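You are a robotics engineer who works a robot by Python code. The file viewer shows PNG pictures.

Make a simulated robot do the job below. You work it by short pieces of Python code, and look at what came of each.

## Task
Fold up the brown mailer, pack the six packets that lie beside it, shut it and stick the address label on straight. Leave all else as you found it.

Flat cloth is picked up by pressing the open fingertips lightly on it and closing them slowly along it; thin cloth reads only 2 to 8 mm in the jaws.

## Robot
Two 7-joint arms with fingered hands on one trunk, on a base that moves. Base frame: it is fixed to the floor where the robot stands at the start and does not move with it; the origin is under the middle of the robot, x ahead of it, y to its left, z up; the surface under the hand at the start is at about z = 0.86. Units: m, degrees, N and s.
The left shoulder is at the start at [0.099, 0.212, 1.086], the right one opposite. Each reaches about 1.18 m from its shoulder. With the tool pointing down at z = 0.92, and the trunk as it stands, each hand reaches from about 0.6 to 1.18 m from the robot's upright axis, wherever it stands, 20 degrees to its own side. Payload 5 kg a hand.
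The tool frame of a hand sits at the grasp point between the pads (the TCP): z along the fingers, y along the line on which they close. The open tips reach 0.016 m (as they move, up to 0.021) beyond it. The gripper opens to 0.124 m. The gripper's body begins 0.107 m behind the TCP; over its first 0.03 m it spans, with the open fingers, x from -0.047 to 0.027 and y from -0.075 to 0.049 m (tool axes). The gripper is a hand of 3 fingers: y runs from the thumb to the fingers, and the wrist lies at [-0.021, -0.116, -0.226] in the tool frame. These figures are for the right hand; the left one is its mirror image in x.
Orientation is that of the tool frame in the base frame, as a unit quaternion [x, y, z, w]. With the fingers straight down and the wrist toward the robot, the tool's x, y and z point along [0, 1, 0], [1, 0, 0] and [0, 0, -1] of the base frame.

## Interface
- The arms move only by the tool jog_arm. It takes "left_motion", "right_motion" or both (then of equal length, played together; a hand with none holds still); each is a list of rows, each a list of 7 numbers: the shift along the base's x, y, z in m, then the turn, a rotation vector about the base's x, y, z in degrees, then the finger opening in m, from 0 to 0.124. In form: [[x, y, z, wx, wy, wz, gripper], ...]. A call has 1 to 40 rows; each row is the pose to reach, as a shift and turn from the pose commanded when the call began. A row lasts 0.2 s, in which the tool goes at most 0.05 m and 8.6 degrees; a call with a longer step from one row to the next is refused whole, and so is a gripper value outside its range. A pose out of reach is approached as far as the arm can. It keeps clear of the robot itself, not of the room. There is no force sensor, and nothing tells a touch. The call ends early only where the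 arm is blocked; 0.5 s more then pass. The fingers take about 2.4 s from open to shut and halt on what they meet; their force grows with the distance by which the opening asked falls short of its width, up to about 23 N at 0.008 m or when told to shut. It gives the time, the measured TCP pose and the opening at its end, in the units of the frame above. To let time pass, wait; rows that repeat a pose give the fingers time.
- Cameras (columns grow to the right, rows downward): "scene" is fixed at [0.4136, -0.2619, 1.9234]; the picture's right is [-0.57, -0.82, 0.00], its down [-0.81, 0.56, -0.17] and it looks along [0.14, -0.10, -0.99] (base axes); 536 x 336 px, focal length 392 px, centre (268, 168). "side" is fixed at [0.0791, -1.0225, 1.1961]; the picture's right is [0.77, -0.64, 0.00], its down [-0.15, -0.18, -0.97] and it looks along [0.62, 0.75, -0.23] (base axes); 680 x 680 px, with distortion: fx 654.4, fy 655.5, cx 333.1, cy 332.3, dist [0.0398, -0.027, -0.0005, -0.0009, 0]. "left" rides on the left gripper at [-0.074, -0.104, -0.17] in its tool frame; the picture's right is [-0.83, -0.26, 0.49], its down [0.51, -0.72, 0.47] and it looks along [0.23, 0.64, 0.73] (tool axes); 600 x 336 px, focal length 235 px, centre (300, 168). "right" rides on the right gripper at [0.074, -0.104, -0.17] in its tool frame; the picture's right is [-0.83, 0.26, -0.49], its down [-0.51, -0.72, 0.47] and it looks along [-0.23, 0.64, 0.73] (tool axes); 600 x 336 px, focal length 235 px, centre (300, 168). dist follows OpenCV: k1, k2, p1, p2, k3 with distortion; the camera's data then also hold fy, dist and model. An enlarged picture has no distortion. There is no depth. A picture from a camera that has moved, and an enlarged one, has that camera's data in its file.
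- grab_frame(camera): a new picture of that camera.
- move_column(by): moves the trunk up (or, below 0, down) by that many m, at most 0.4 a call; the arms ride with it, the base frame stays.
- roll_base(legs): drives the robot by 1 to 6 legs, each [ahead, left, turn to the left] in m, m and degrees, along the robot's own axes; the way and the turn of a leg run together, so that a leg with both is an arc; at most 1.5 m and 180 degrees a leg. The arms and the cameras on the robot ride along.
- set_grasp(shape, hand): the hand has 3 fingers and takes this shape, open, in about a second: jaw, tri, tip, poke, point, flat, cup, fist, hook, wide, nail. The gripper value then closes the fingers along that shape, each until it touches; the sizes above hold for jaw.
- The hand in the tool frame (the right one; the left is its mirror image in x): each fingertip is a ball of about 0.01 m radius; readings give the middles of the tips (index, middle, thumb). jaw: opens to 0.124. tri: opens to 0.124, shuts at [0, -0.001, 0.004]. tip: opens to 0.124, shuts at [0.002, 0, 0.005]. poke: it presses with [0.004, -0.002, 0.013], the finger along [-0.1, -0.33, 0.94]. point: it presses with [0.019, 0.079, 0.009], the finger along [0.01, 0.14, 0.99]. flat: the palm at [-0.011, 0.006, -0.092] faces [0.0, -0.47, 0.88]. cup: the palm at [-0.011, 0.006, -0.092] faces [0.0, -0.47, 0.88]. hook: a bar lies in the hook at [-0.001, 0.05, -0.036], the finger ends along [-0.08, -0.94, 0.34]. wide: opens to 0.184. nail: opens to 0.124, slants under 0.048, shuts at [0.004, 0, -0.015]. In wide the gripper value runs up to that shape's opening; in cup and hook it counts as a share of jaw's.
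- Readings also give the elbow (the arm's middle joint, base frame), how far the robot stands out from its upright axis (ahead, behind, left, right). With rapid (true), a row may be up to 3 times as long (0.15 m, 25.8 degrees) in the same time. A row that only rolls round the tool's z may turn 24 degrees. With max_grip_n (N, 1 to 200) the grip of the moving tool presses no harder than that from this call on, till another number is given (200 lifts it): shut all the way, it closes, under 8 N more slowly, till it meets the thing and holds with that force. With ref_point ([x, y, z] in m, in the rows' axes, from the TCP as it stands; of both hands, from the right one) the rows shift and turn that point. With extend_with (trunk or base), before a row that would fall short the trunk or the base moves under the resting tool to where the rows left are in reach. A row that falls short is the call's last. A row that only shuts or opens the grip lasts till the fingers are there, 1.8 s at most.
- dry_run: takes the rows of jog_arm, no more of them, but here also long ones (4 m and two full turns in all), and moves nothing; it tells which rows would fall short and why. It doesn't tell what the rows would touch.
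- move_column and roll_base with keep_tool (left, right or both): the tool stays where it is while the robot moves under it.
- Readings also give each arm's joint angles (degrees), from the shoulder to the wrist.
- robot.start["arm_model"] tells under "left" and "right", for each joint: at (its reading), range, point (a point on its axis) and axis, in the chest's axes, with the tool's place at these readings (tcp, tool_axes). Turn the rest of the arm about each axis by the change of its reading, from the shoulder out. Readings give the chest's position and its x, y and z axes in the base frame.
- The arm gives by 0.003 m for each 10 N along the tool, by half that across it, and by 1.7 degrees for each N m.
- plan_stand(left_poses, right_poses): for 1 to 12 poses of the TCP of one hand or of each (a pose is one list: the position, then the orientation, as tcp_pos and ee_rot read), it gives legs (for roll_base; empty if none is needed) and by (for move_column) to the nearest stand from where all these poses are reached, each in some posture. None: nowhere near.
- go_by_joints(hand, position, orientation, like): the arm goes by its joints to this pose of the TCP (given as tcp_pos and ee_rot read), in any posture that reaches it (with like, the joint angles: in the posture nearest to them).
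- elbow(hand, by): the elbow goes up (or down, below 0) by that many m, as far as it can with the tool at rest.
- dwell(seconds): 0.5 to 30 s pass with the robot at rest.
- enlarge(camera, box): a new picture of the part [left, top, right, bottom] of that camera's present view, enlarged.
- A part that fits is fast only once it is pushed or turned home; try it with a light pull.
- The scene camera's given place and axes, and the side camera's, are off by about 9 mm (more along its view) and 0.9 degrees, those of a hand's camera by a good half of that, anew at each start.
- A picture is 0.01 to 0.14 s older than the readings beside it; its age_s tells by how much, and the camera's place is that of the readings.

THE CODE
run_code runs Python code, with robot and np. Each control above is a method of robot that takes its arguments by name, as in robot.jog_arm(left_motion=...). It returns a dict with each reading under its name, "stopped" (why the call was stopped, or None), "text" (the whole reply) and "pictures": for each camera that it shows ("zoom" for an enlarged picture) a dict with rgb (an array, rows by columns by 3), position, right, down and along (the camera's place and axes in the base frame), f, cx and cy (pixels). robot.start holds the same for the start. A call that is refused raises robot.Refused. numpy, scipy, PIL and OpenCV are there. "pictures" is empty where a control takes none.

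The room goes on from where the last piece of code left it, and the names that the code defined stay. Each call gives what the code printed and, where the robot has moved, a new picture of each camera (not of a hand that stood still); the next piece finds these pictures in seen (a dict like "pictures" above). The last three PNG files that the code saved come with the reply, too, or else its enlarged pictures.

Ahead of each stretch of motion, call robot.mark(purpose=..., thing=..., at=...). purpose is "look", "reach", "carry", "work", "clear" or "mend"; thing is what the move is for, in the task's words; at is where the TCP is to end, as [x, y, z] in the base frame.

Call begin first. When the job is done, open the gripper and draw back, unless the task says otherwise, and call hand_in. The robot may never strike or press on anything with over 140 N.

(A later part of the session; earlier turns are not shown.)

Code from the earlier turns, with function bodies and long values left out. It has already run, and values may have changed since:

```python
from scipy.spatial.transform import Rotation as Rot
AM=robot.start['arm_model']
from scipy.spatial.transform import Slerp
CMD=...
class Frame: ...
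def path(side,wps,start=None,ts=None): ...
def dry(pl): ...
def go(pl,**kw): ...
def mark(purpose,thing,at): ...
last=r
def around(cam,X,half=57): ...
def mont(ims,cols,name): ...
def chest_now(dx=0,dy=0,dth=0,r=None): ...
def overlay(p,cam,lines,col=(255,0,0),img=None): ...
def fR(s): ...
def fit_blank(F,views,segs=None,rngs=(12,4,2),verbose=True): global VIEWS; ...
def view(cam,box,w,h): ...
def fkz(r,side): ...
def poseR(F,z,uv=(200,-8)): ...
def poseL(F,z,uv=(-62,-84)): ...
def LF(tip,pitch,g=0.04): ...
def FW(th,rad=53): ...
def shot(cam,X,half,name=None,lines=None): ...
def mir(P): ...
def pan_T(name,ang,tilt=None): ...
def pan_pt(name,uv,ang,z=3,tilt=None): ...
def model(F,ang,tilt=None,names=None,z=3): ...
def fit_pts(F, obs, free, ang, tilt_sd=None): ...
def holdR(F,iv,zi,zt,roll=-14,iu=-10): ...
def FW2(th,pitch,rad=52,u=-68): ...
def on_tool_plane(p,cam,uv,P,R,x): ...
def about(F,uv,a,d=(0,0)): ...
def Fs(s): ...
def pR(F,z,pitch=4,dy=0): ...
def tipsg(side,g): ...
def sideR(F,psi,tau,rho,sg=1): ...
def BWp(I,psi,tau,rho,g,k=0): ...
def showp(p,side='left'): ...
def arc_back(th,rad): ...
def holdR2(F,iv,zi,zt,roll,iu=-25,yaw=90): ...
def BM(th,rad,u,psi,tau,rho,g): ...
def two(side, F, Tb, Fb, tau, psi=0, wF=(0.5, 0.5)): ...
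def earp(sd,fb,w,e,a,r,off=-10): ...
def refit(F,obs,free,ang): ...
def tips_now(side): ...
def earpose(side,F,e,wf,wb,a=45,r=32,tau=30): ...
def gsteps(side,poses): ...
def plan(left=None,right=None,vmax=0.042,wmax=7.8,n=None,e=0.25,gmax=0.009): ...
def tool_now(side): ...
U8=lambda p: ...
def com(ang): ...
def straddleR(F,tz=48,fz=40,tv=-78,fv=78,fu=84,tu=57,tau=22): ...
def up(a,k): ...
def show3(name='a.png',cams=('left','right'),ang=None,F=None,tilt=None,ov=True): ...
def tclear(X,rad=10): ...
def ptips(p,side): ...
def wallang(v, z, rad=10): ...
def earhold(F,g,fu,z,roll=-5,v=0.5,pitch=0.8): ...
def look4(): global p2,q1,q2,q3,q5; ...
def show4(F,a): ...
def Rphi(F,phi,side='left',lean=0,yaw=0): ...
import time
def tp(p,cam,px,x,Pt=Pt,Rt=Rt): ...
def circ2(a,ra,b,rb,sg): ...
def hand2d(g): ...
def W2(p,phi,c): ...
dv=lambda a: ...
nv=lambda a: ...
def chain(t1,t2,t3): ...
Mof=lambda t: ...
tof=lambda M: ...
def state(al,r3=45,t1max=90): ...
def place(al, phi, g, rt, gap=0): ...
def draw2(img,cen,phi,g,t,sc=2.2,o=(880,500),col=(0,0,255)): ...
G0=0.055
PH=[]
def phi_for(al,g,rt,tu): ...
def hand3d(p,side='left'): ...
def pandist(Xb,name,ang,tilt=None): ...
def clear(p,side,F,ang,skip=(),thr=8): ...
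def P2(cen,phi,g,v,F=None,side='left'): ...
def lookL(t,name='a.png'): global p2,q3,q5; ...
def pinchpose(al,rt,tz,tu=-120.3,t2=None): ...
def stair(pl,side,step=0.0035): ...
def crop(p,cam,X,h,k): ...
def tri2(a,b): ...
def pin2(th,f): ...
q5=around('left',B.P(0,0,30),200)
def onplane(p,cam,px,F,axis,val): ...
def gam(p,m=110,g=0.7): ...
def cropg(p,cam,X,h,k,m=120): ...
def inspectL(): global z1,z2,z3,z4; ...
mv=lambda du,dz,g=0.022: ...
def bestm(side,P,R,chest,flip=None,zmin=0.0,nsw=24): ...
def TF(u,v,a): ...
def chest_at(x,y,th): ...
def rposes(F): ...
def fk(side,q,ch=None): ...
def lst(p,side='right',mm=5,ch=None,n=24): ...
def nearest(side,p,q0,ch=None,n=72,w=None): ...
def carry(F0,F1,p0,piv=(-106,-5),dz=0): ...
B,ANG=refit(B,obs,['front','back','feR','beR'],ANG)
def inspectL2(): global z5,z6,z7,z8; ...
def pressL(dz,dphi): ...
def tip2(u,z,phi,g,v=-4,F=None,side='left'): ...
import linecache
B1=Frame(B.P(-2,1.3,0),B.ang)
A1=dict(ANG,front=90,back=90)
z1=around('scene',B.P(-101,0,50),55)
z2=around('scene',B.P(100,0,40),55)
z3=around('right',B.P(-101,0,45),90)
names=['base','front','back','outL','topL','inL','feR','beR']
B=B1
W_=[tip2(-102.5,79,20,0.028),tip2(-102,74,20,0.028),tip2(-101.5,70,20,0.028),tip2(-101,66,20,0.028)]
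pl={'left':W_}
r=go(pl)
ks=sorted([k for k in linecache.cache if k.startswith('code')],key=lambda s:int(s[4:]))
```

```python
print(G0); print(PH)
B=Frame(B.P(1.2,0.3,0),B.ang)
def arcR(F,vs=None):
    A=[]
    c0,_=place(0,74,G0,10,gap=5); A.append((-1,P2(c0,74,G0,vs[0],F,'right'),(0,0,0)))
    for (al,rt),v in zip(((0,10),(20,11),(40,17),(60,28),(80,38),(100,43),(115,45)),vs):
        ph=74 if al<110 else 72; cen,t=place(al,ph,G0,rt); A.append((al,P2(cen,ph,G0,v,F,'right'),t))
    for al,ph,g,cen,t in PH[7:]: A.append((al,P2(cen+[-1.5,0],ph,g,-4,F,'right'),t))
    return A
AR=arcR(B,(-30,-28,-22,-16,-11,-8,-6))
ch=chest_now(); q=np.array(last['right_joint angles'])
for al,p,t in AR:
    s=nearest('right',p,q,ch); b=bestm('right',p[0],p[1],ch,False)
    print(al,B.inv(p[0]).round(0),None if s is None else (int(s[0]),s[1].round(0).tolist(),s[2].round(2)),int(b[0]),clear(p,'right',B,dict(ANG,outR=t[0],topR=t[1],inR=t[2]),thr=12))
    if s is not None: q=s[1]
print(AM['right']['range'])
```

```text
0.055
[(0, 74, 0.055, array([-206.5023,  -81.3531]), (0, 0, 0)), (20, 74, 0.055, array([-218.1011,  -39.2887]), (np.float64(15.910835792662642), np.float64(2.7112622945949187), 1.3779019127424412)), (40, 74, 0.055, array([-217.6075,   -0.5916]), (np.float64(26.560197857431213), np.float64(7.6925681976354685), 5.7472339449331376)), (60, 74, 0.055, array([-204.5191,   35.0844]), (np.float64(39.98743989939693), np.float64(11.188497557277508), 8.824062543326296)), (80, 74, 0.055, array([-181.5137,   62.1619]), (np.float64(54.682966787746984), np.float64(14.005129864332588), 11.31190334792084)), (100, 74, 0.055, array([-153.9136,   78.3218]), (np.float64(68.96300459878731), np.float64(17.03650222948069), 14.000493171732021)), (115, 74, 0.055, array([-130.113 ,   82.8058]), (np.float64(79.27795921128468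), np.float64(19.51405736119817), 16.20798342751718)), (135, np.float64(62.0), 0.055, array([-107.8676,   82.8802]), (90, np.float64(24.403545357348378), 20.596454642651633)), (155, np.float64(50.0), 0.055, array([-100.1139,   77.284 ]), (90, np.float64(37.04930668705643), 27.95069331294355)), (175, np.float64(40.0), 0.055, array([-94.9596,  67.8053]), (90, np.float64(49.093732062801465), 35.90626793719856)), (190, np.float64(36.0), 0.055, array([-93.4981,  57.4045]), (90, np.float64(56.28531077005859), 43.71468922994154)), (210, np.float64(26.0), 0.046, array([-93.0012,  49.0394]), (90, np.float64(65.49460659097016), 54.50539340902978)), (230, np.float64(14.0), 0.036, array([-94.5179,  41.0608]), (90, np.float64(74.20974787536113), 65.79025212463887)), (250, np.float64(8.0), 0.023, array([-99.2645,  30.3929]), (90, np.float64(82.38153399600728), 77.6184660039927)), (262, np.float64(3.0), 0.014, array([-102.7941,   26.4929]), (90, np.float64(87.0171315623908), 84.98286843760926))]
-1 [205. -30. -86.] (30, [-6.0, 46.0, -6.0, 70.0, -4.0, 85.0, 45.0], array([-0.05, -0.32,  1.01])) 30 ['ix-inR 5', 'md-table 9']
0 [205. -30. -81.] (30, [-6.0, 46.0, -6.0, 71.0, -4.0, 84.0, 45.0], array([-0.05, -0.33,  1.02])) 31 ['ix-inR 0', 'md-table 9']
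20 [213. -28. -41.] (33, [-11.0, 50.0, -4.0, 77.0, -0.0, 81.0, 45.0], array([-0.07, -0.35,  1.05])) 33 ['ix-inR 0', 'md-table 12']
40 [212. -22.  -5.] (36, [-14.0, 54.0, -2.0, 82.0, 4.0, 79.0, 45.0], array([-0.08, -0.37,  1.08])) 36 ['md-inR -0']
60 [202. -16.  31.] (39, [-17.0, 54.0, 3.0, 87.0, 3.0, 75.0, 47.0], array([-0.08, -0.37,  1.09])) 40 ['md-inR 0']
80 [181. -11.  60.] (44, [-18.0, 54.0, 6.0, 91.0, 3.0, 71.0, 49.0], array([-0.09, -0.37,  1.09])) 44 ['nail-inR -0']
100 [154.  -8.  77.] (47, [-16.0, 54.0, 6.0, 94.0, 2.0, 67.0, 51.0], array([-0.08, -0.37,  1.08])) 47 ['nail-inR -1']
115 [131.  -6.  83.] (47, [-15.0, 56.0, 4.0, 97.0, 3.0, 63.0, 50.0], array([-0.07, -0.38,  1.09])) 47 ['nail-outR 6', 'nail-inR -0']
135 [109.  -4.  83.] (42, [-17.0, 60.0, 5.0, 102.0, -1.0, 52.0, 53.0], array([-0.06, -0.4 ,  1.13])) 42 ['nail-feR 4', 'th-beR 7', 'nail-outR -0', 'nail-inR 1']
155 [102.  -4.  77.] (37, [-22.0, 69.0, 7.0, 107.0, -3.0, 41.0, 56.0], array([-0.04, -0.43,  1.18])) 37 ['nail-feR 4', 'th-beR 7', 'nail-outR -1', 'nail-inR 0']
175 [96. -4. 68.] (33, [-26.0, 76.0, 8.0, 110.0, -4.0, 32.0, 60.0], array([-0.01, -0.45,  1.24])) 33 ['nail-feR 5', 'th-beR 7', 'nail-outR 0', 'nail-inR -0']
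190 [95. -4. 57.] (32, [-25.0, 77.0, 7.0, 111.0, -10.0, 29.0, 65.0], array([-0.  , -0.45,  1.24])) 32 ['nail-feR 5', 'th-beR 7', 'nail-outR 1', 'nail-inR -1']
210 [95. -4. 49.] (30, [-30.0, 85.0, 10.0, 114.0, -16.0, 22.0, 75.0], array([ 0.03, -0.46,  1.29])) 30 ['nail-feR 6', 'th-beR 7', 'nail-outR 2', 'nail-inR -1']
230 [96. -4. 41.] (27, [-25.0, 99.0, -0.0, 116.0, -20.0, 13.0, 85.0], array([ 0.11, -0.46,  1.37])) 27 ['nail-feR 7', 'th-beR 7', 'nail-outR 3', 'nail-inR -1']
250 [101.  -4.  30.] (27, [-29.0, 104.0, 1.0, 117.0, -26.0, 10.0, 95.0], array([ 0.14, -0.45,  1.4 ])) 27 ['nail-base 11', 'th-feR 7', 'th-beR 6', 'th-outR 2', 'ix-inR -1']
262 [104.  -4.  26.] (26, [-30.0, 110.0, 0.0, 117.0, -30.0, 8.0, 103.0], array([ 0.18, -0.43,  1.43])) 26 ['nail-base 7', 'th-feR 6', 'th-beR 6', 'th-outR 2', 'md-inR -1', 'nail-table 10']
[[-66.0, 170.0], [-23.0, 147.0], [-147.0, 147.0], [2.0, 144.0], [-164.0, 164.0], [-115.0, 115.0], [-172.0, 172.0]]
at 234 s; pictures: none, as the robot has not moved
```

```python
U0=AR[0][1]; c0,_=place(0,74,G0,10,gap=5)
R0=CMD['right'][1]; sl=Slerp([0,1],Rot.from_quat([R0.as_quat(),U0[1].as_quat()]))
print(np.degrees((R0.inv()*U0[1]).magnitude()))
WT=[(B.P(108,-3,41),R0,0.160),(B.P(195,-12,54),sl(0.1),0.14),(B.P(280,-28,22),sl(0.45),0.095),(B.P(290,-34,-60),sl(0.85),0.062),P2(c0+[-45,-8],74,G0,-32,B,'right'),U0]
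pl=plan(right=path('right',WT,ts=[3,7,12,17,20,23]),gmax=0.011,e=0.1)
A2=dict(ANG,front=85,back=85)
for i,p in enumerate(pl['right']): print(i,B.inv(p[0]).round(0),round(p[2],3),clear(p,'right',B,A2,thr=12))
dry(pl)
p2=around('side',B.P(180,0,10),90); q3=around('scene',B.P(180,0,0),60)
nm=['outR','topR','inR','front','back','dustR','feR','beR','lid']
mont([U8(p2),overlay(p2,'side',model(B,ANG,names=nm)),U8(q3),overlay(q3,'scene',model(B,ANG,names=nm))],2,'a.png')
```

```text
91.0623129602882
0 [95. -3. 38.] 0.147 ['th-front 4', 'ix-back -2', 'ix-lid 8', 'th-feR 5', 'ix-beR -0', 'ix-dustR 8']
1 [98. -3. 39.] 0.152 ['th-front 8', 'ix-back 0', 'ix-lid 9', 'th-feR 9', 'ix-beR 2', 'ix-dustR 10']
2 [104.  -3.  40.] 0.157 ['ix-back 3', 'ix-lid 11', 'ix-beR 4', 'ix-dustR 12']
3 [114.  -3.  42.] 0.157 ['ix-back 4', 'ix-beR 5', 'ix-dustR 11']
4 [136.  -5.  47.] 0.152 []
5 [163.  -8.  51.] 0.147 []
6 [190. -11.  54.] 0.141 []
7 [211. -14.  53.] 0.133 []
8 [234. -18.  48.] 0.123 []
9 [255. -22.  41.] 0.114 []
10 [272. -26.  31.] 0.104 []
11 [280. -28.  22.] 0.095 []
12 [284. -30.   8.] 0.088 []
13 [286. -32. -10.] 0.081 []
14 [289. -33. -30.] 0.074 []
15 [290. -34. -49.] 0.067 []
16 [289. -34. -65.] 0.061 []
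17 [277. -33. -81.] 0.059 []
18 [258. -32. -92.] 0.056 []
19 [242. -32. -94.] 0.055 []
20 [227. -31. -93.] 0.055 []
21 [212. -30. -90.] 0.055 ['ix-inR 8']
22 [205. -30. -86.] 0.055 ['ix-inR 5', 'md-table 9']
23 rows: every row is in reach
right fingertips at the last pose, as now bent (base frame): [[0.411, -0.197, 0.845], [0.43, -0.212, 0.846], [0.392, -0.24, 0.698]]
at 234 s; pictures: scene, side, a.png
```

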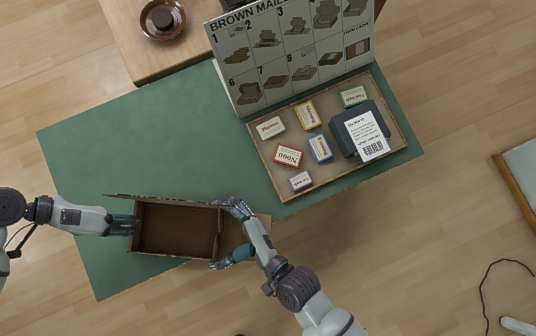

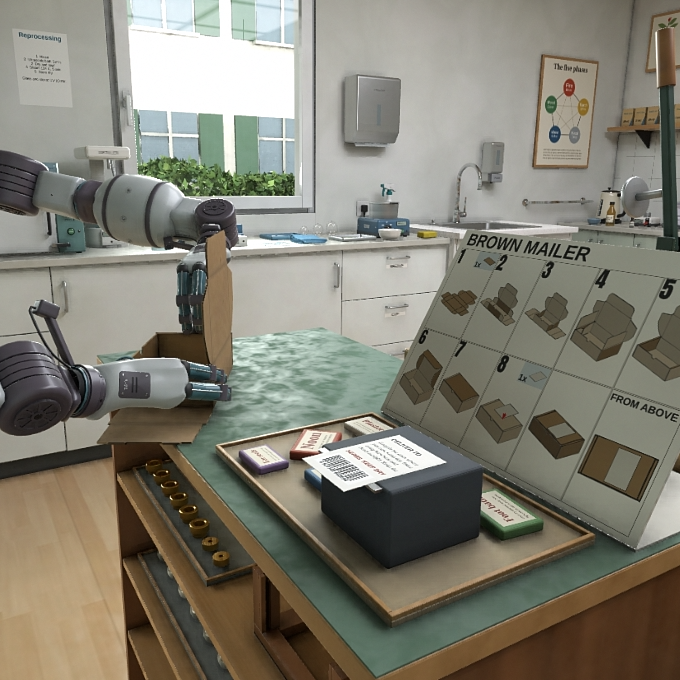

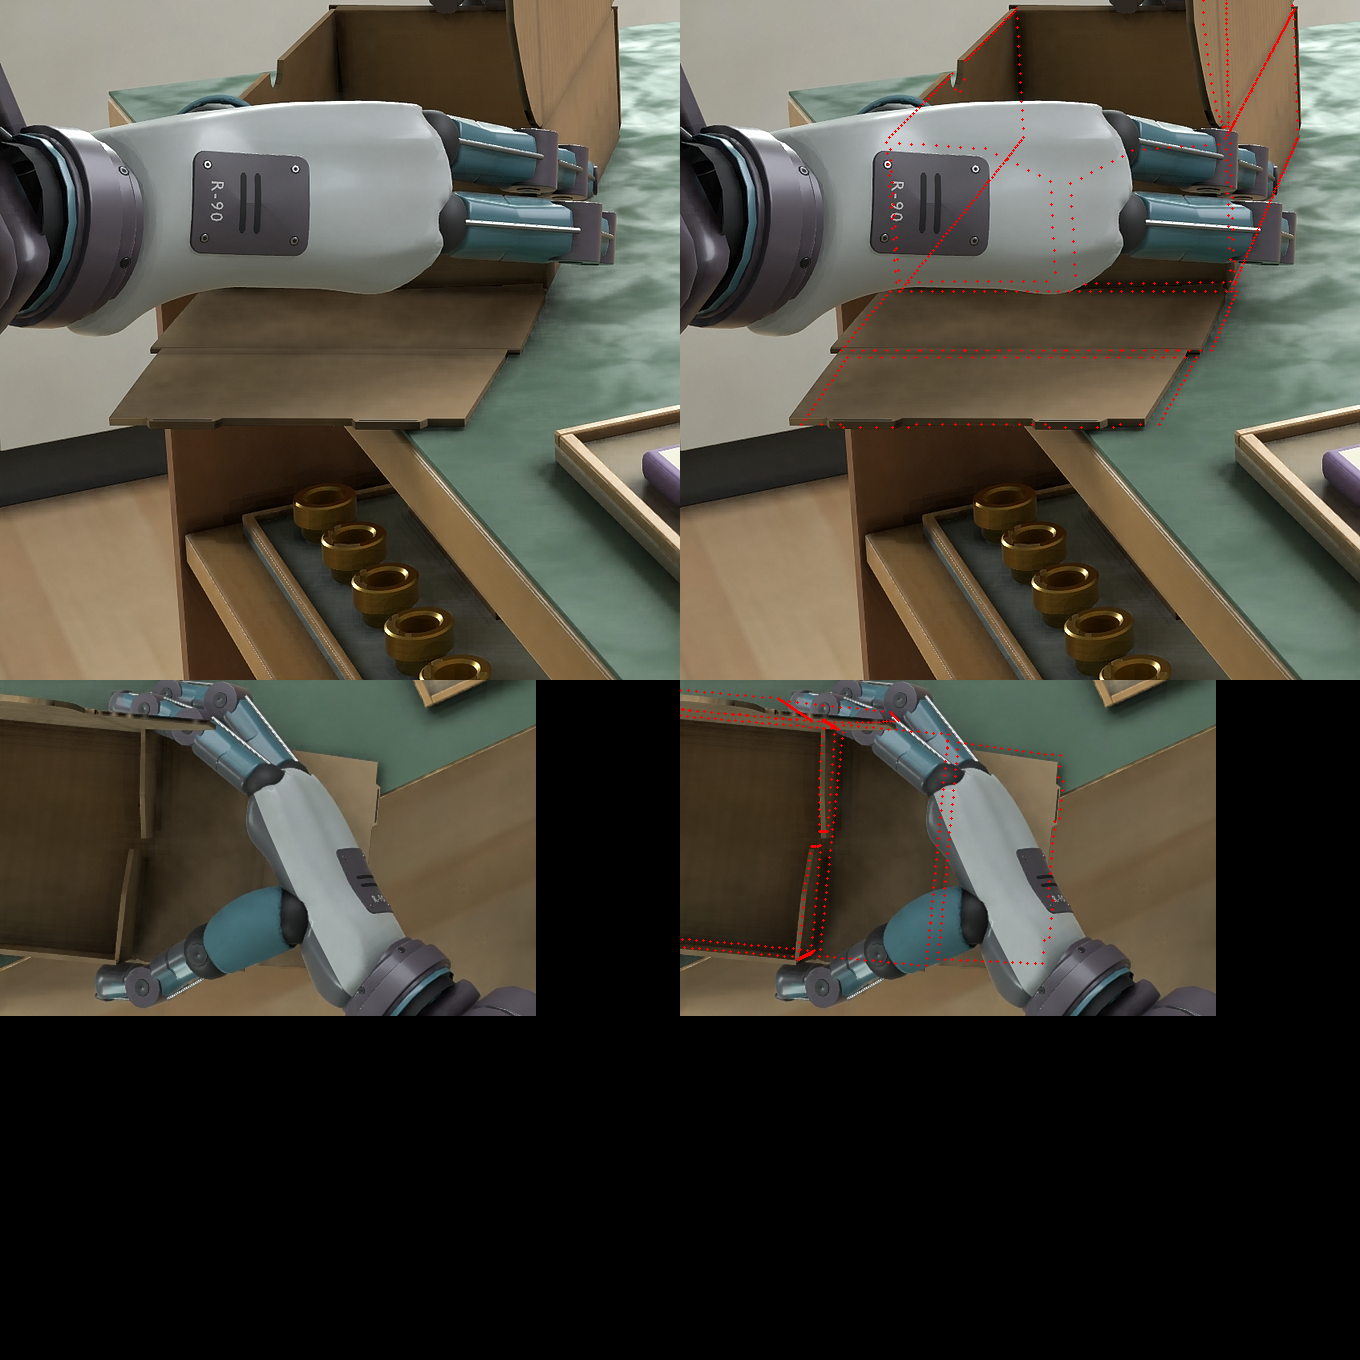

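```python
F_=Frame(B.o,B.ang-0.4); B=Frame(F_.o+B.P(-104,0,0)-F_.P(-104,0,0),F_.ang)
AR=arcR(B,(-30,-28,-22,-16,-11,-8,-6)); U0=AR[0][1]
sl=Slerp([0,1],Rot.from_quat([R0.as_quat(),U0[1].as_quat()]))
WT=[(B.P(106,-1,41),R0,0.162),(B.P(195,-10,54),sl(0.1),0.14),(B.P(280,-28,22),sl(0.45),0.095),(B.P(290,-34,-60),sl(0.85),0.062),P2(c0+[-45,-8],74,G0,-32,B,'right'),U0]
pl=plan(right=path('right',WT,ts=[3,7,12,17,20,23]),gmax=0.011,e=0.1)
mark('reach','right side wall of the mailer',U0[0]); r=go(pl); time.sleep(0.5)
def lookR(t):
    global q3,p2,q5
    q3=around('scene',B.P(110,0,50),48); p2=around('side',B.P(130,0,55),90); q5=around('right',B.P(105,0,50),170); a=dict(ANG,outR=t[0],topR=t[1],inR=t[2])
    nm=['outR','topR','inR','front','back','dustR','feR','beR']
    mont([U8(p2),overlay(p2,'side',model(B,a,names=nm))],2,'a.png'); mont([gam(q3,190),overlay(q3,'scene',model(B,a,names=nm),img=gam(q3,190)),U8(q5),overlay(q5,'right',model(B,a,names=nm))],2,'b.png')
lookR((0,0,0))
```

```text
t 240.2 stopped None
  left tcp [-127.2   -3.4   73.6] err [-1.   1.1 10.9] [ 0.7 -1.1  0.2] g 0.0272 q [84.2, 9.9, -84.9, 62.8, 130.0, -72.9, -89.5]
     tips(box) [[-104.1, -10.9, 77.2], [-103.3, 13.3, 77.4], [-149.7, -3.3, 60.9]] tool [[-7.7, 22.8, 4.8], [16.5, 23.8, 5.3], [0.2, -25.6, 3.7]]
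  right tcp [204.2 -30.3 -86.3] err [-0.3 -0.3  0.1] [-0.   0.3  0.1] g 0.0552 q [5.2, 14.6, 40.3, 69.8, 127.2, -101.6, -104.5]
     tips(box) [[189.9, -38.6, -52.5], [188.9, -15.6, -52.6], [210.5, -31.2, -124.5]] tool [[8.3, 36.4, 4.6], [-14.7, 36.6, 5.6], [0.9, -38.5, 4.3]]
at 240 s; pictures: scene, right, side, a.png, b.png
```

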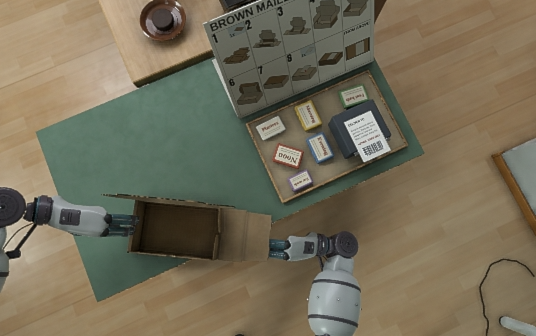

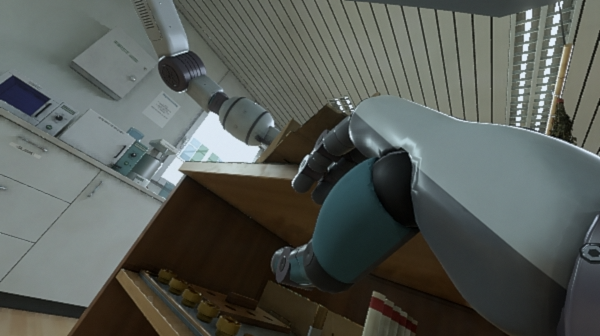

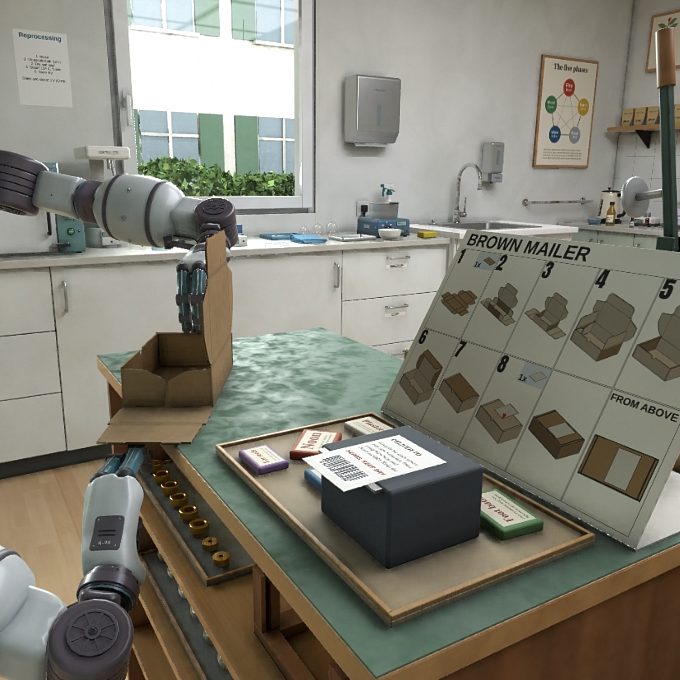

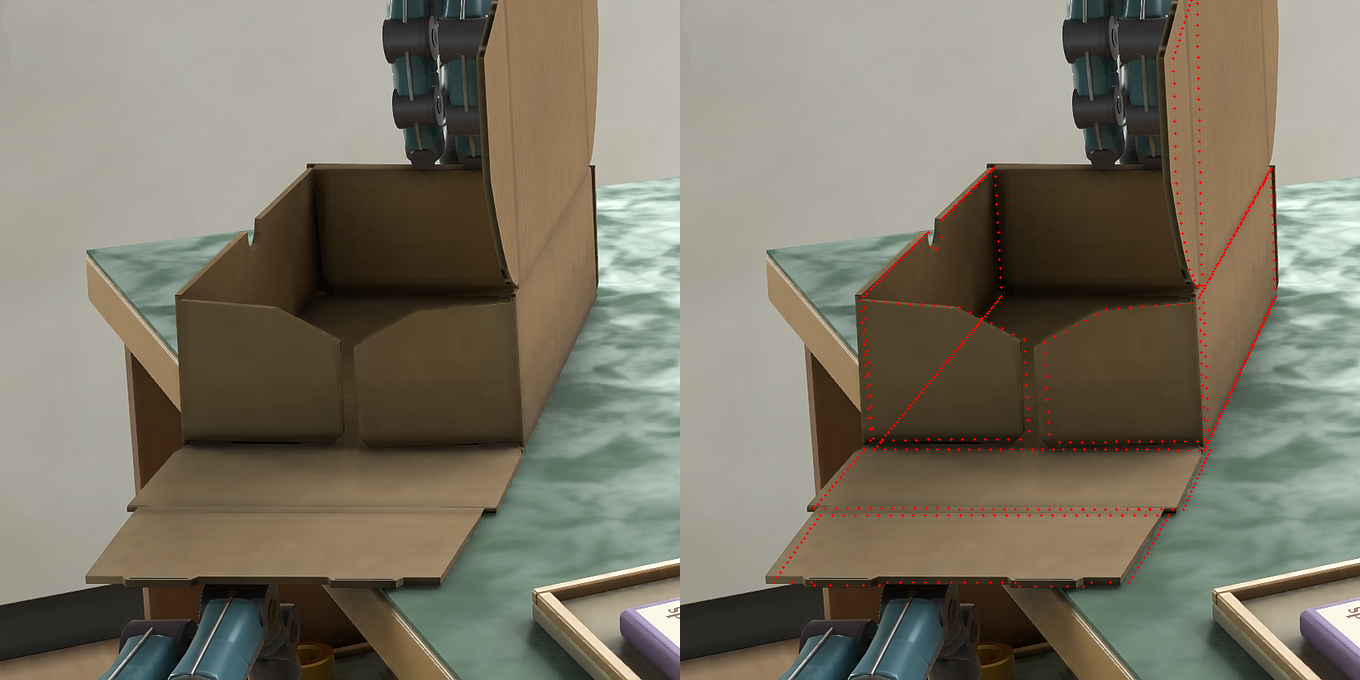

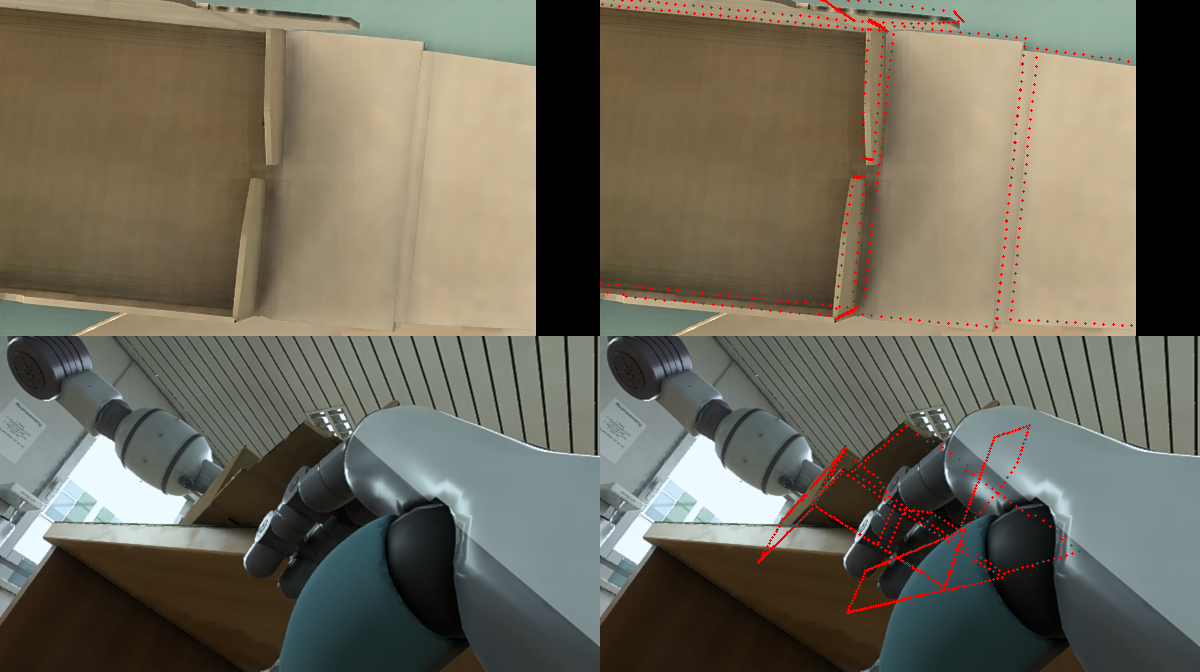

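```python
a1=around('side',B.P(130,65,150),57); a2=around('side',B.P(110,65,50),57); a3=around('scene',B.P(120,65,100),45)
nm=['outR','topR','inR','front','back','dustR','feR','beR','lid','tuck']
mont([U8(a1),overlay(a1,'side',model(B,ANG,names=nm)),U8(a2),overlay(a2,'side',model(B,ANG,names=nm))],2,'a.png')
mont([up(gam(a3,190),1.3),up(overlay(a3,'scene',model(B,ANG,names=nm),img=gam(a3,190)),1.3)],2,'b.png')
dry({'right':[a[1] for a in AR[1:]]});
```

```text
15 rows: every row is in reach
right fingertips at the last pose, as now bent (base frame): [[0.504, -0.122, 0.882], [0.522, -0.137, 0.882], [0.462, -0.186, 0.879]]
at 240 s; pictures: scene, side, a.png, b.png
```

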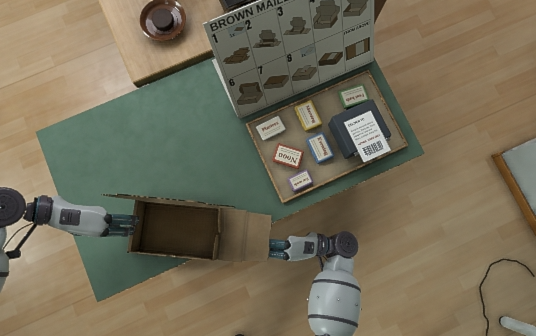

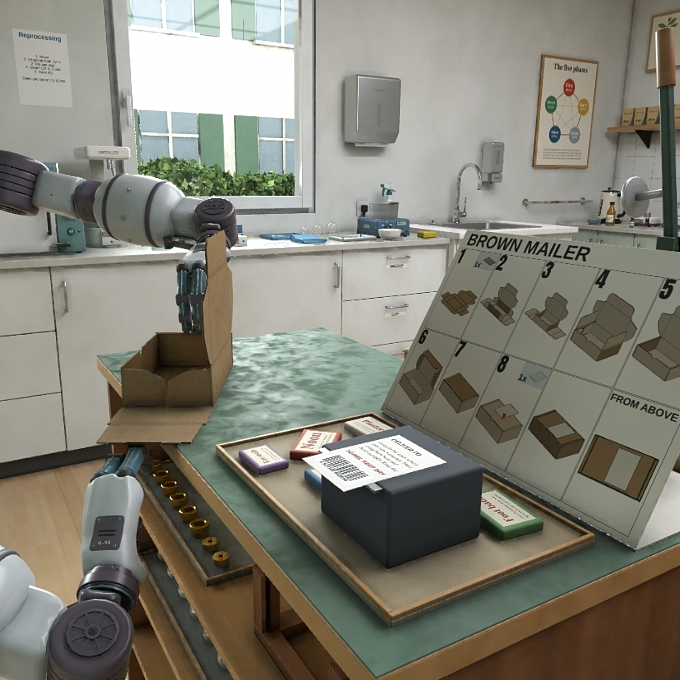

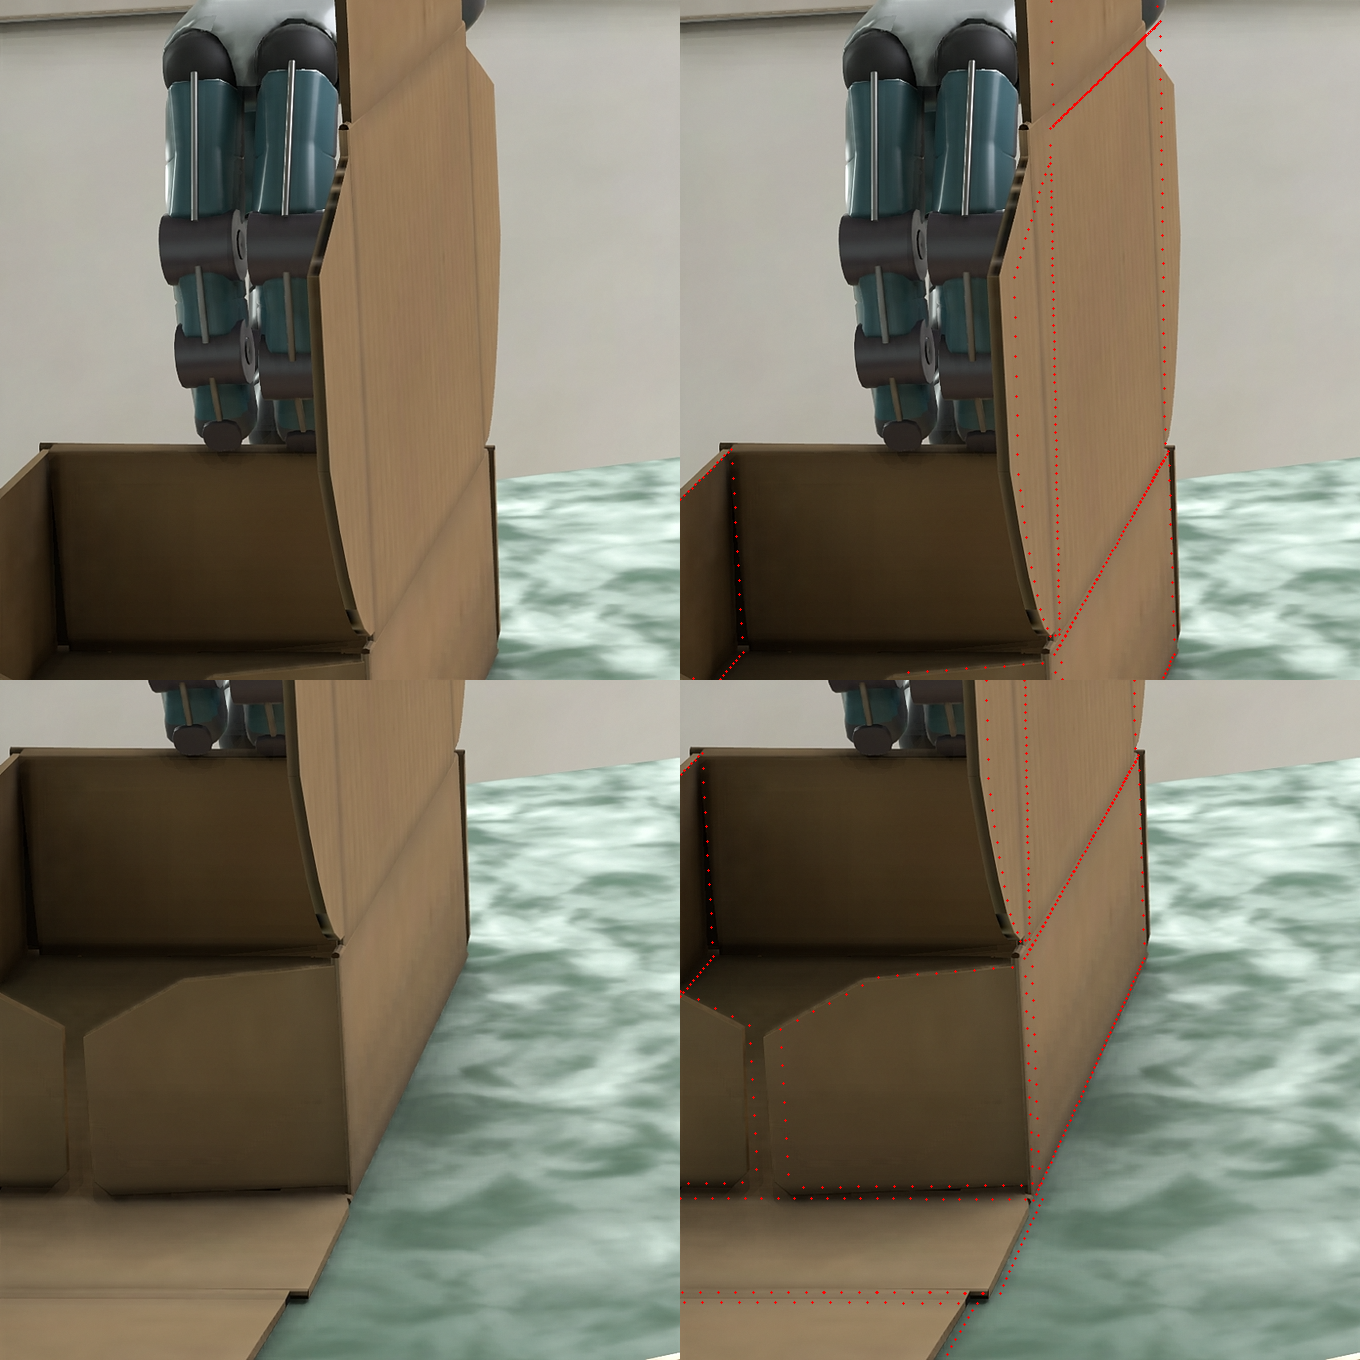

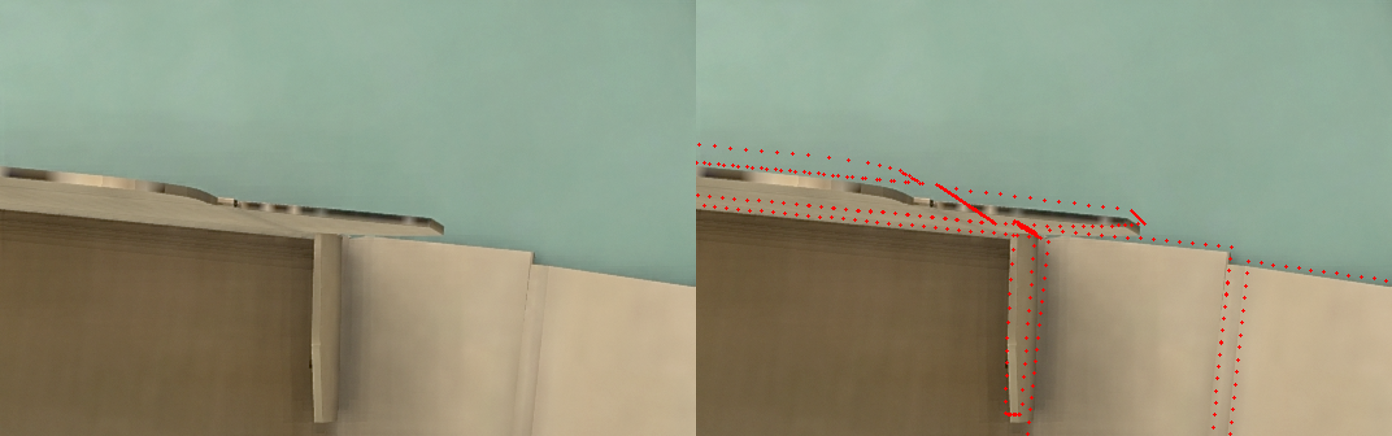

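```python
F_=Frame(B.o,B.ang-0.4); B=Frame(F_.o+B.P(-104,0,0)-F_.P(-104,0,0),F_.ang); B=Frame(B.P(-0.3,-0.5,0),B.ang); ANG.update(lid=1.4,back=90.2)
AR=arcR(B,(-29,-27,-21,-15,-10,-7,-5))
pl=plan(right=path('right',[a[1] for a in AR[2:8]]),vmax=0.02,e=0.2); print(len(pl['right'])); dry(pl)
mark('work','right side wall of the mailer',AR[7][1][0]); r=go(pl); time.sleep(0.3)
lookR(AR[7][2])
```

```text
13
13 rows: every row is in reach
right fingertips at the last pose, as now bent (base frame): [[0.472, -0.157, 0.975], [0.489, -0.172, 0.975], [0.462, -0.181, 0.903]]
t 243.3 stopped None
  left tcp [-128.    -3.5   74.6] err [-2.1  0.6 11.9] [ 0.7 -1.1  0.3] g 0.0279 q [84.3, 10.0, -84.8, 62.9, 129.9, -72.8, -89.4]
     tips(box) [[-104.9, -10.8, 78.2], [-102.4, 13.2, 79.1], [-150.6, -3.6, 61.9]] tool [[-7.7, 22.8, 4.8], [16.2, 25.8, 5.3], [0.2, -25.6, 3.7]]
  right tcp [131.3  -5.7  83. ] err [ 0.1 -0.7 -0.3] [0.2 0.  0.2] g 0.0557 q [4.4, 12.9, 39.6, 97.2, 125.6, -84.8, -84.9]
     tips(box) [[115.1, -14.9, 117.4], [115.5, 9.5, 117.1], [139.1, -6.5, 45.0]] tool [[9.0, 37.8, 4.8], [-15.4, 37.2, 4.5], [0.9, -38.5, 4.3]]
at 243 s; pictures: scene, right, side, a.png, b.png
```

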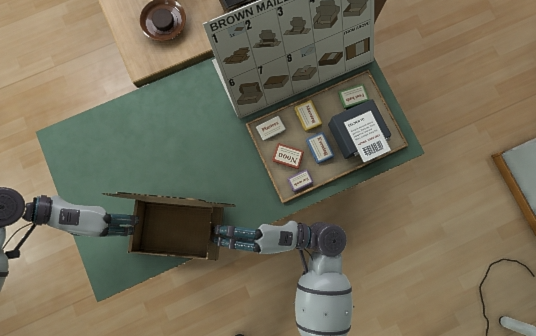

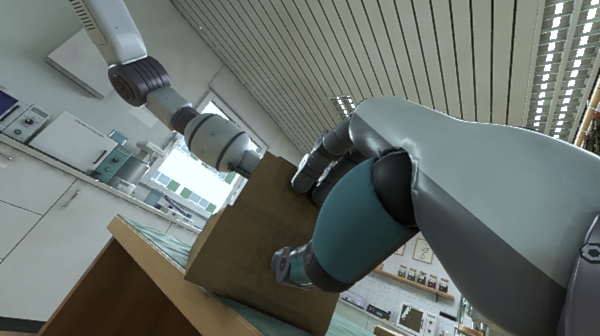

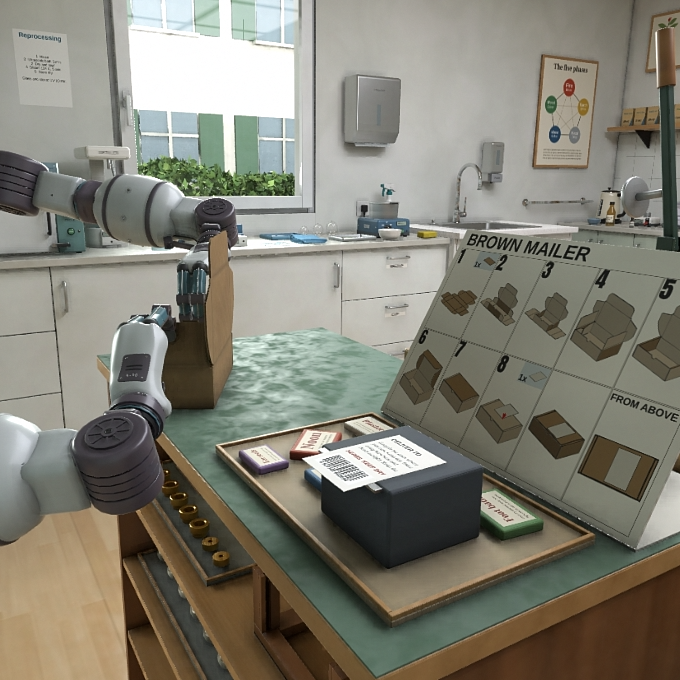

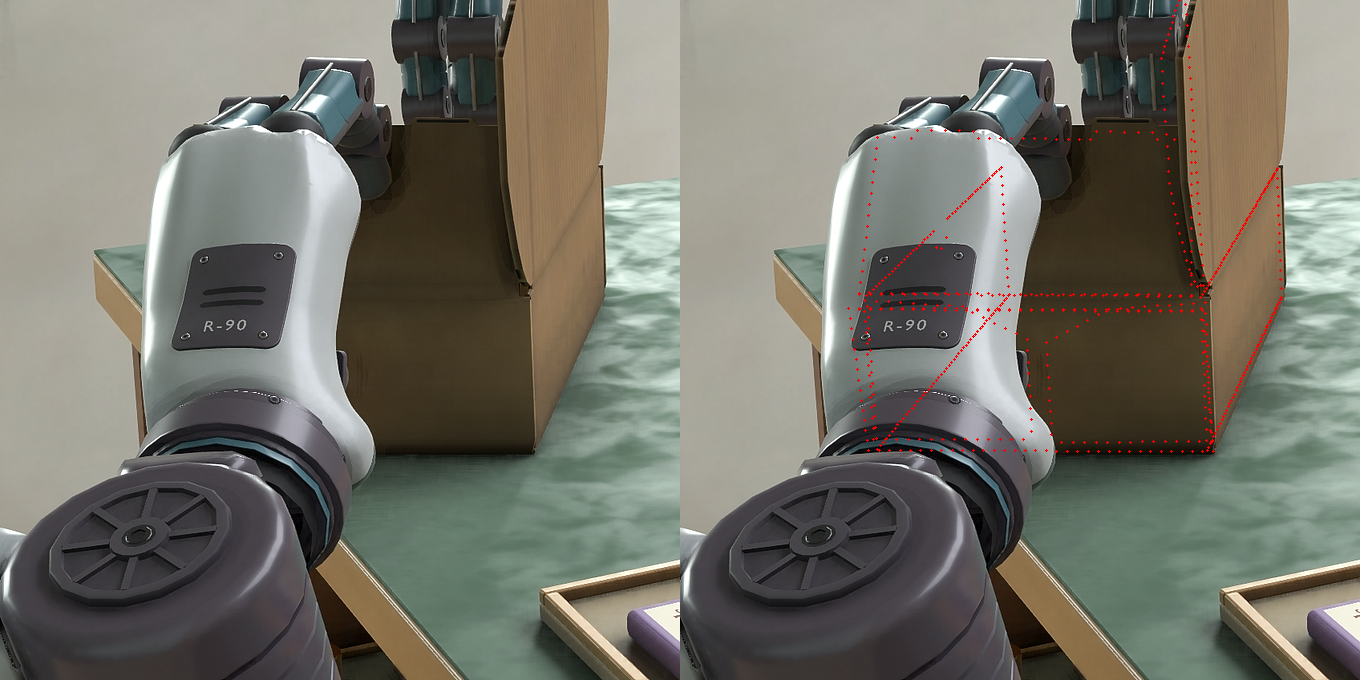

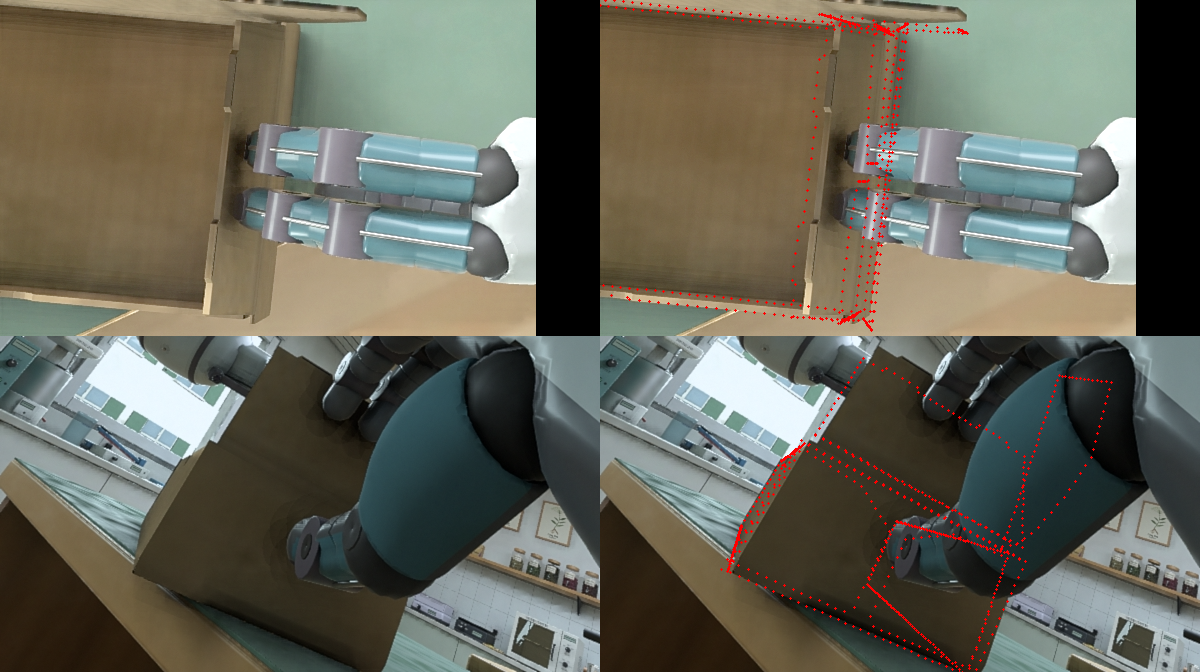

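```python
F_=Frame(B.o,B.ang+0.35); B=Frame(F_.o+B.P(-104,0,0)-F_.P(-104,0,0),F_.ang); ANG.update(lid=-1.5)
AR=arcR(B,(-29,-27,-21,-15,-10,-7,-4))
WR=[(a[1][0]+B.V*0.004,a[1][1],a[1][2]) for a in AR[8:12]]
pl=plan(right=path('right',WR),vmax=0.012,wmax=4,e=0.2); print(len(pl['right'])); dry(pl)
mark('work','right inner wall of the mailer',WR[-1][0]); r=go(pl); time.sleep(0.3)
lookR(AR[11][2])
```

```text
11
11 rows: every row is in reach
right fingertips at the last pose, as now bent (base frame): [[0.51, -0.119, 0.934], [0.529, -0.135, 0.934], [0.477, -0.173, 0.89]]
t 246.0 stopped None
  left tcp [-125.7   -3.    74.1] err [ 0.2  1.  11.4] [ 0.7 -1.2  0.3] g 0.0276 q [84.2, 9.8, -84.8, 62.8, 130.0, -72.9, -89.5]
     tips(box) [[-102.6, -10.4, 77.8], [-101.5, 14.5, 78.8], [-148.2, -2.9, 61.4]] tool [[-7.7, 22.8, 4.8], [17.2, 24.4, 4.7], [0.2, -25.6, 3.7]]
  right tcp [95.2 -0.1 59.1] err [ 0.2 -0.1  1.7] [ 0.2  0.2 -0.1] g 0.055 q [0.3, 26.8, 28.8, 111.0, 97.3, -72.5, -65.3]
     tips(box) [[62.2, -8.1, 76.9], [61.9, 14.7, 77.5], [123.7, -1.0, 32.9]] tool [[8.0, 37.2, 5.1], [-14.8, 37.7, 4.9], [0.9, -38.5, 4.3]]
at 246 s; pictures: scene, right, side, a.png, b.png
```

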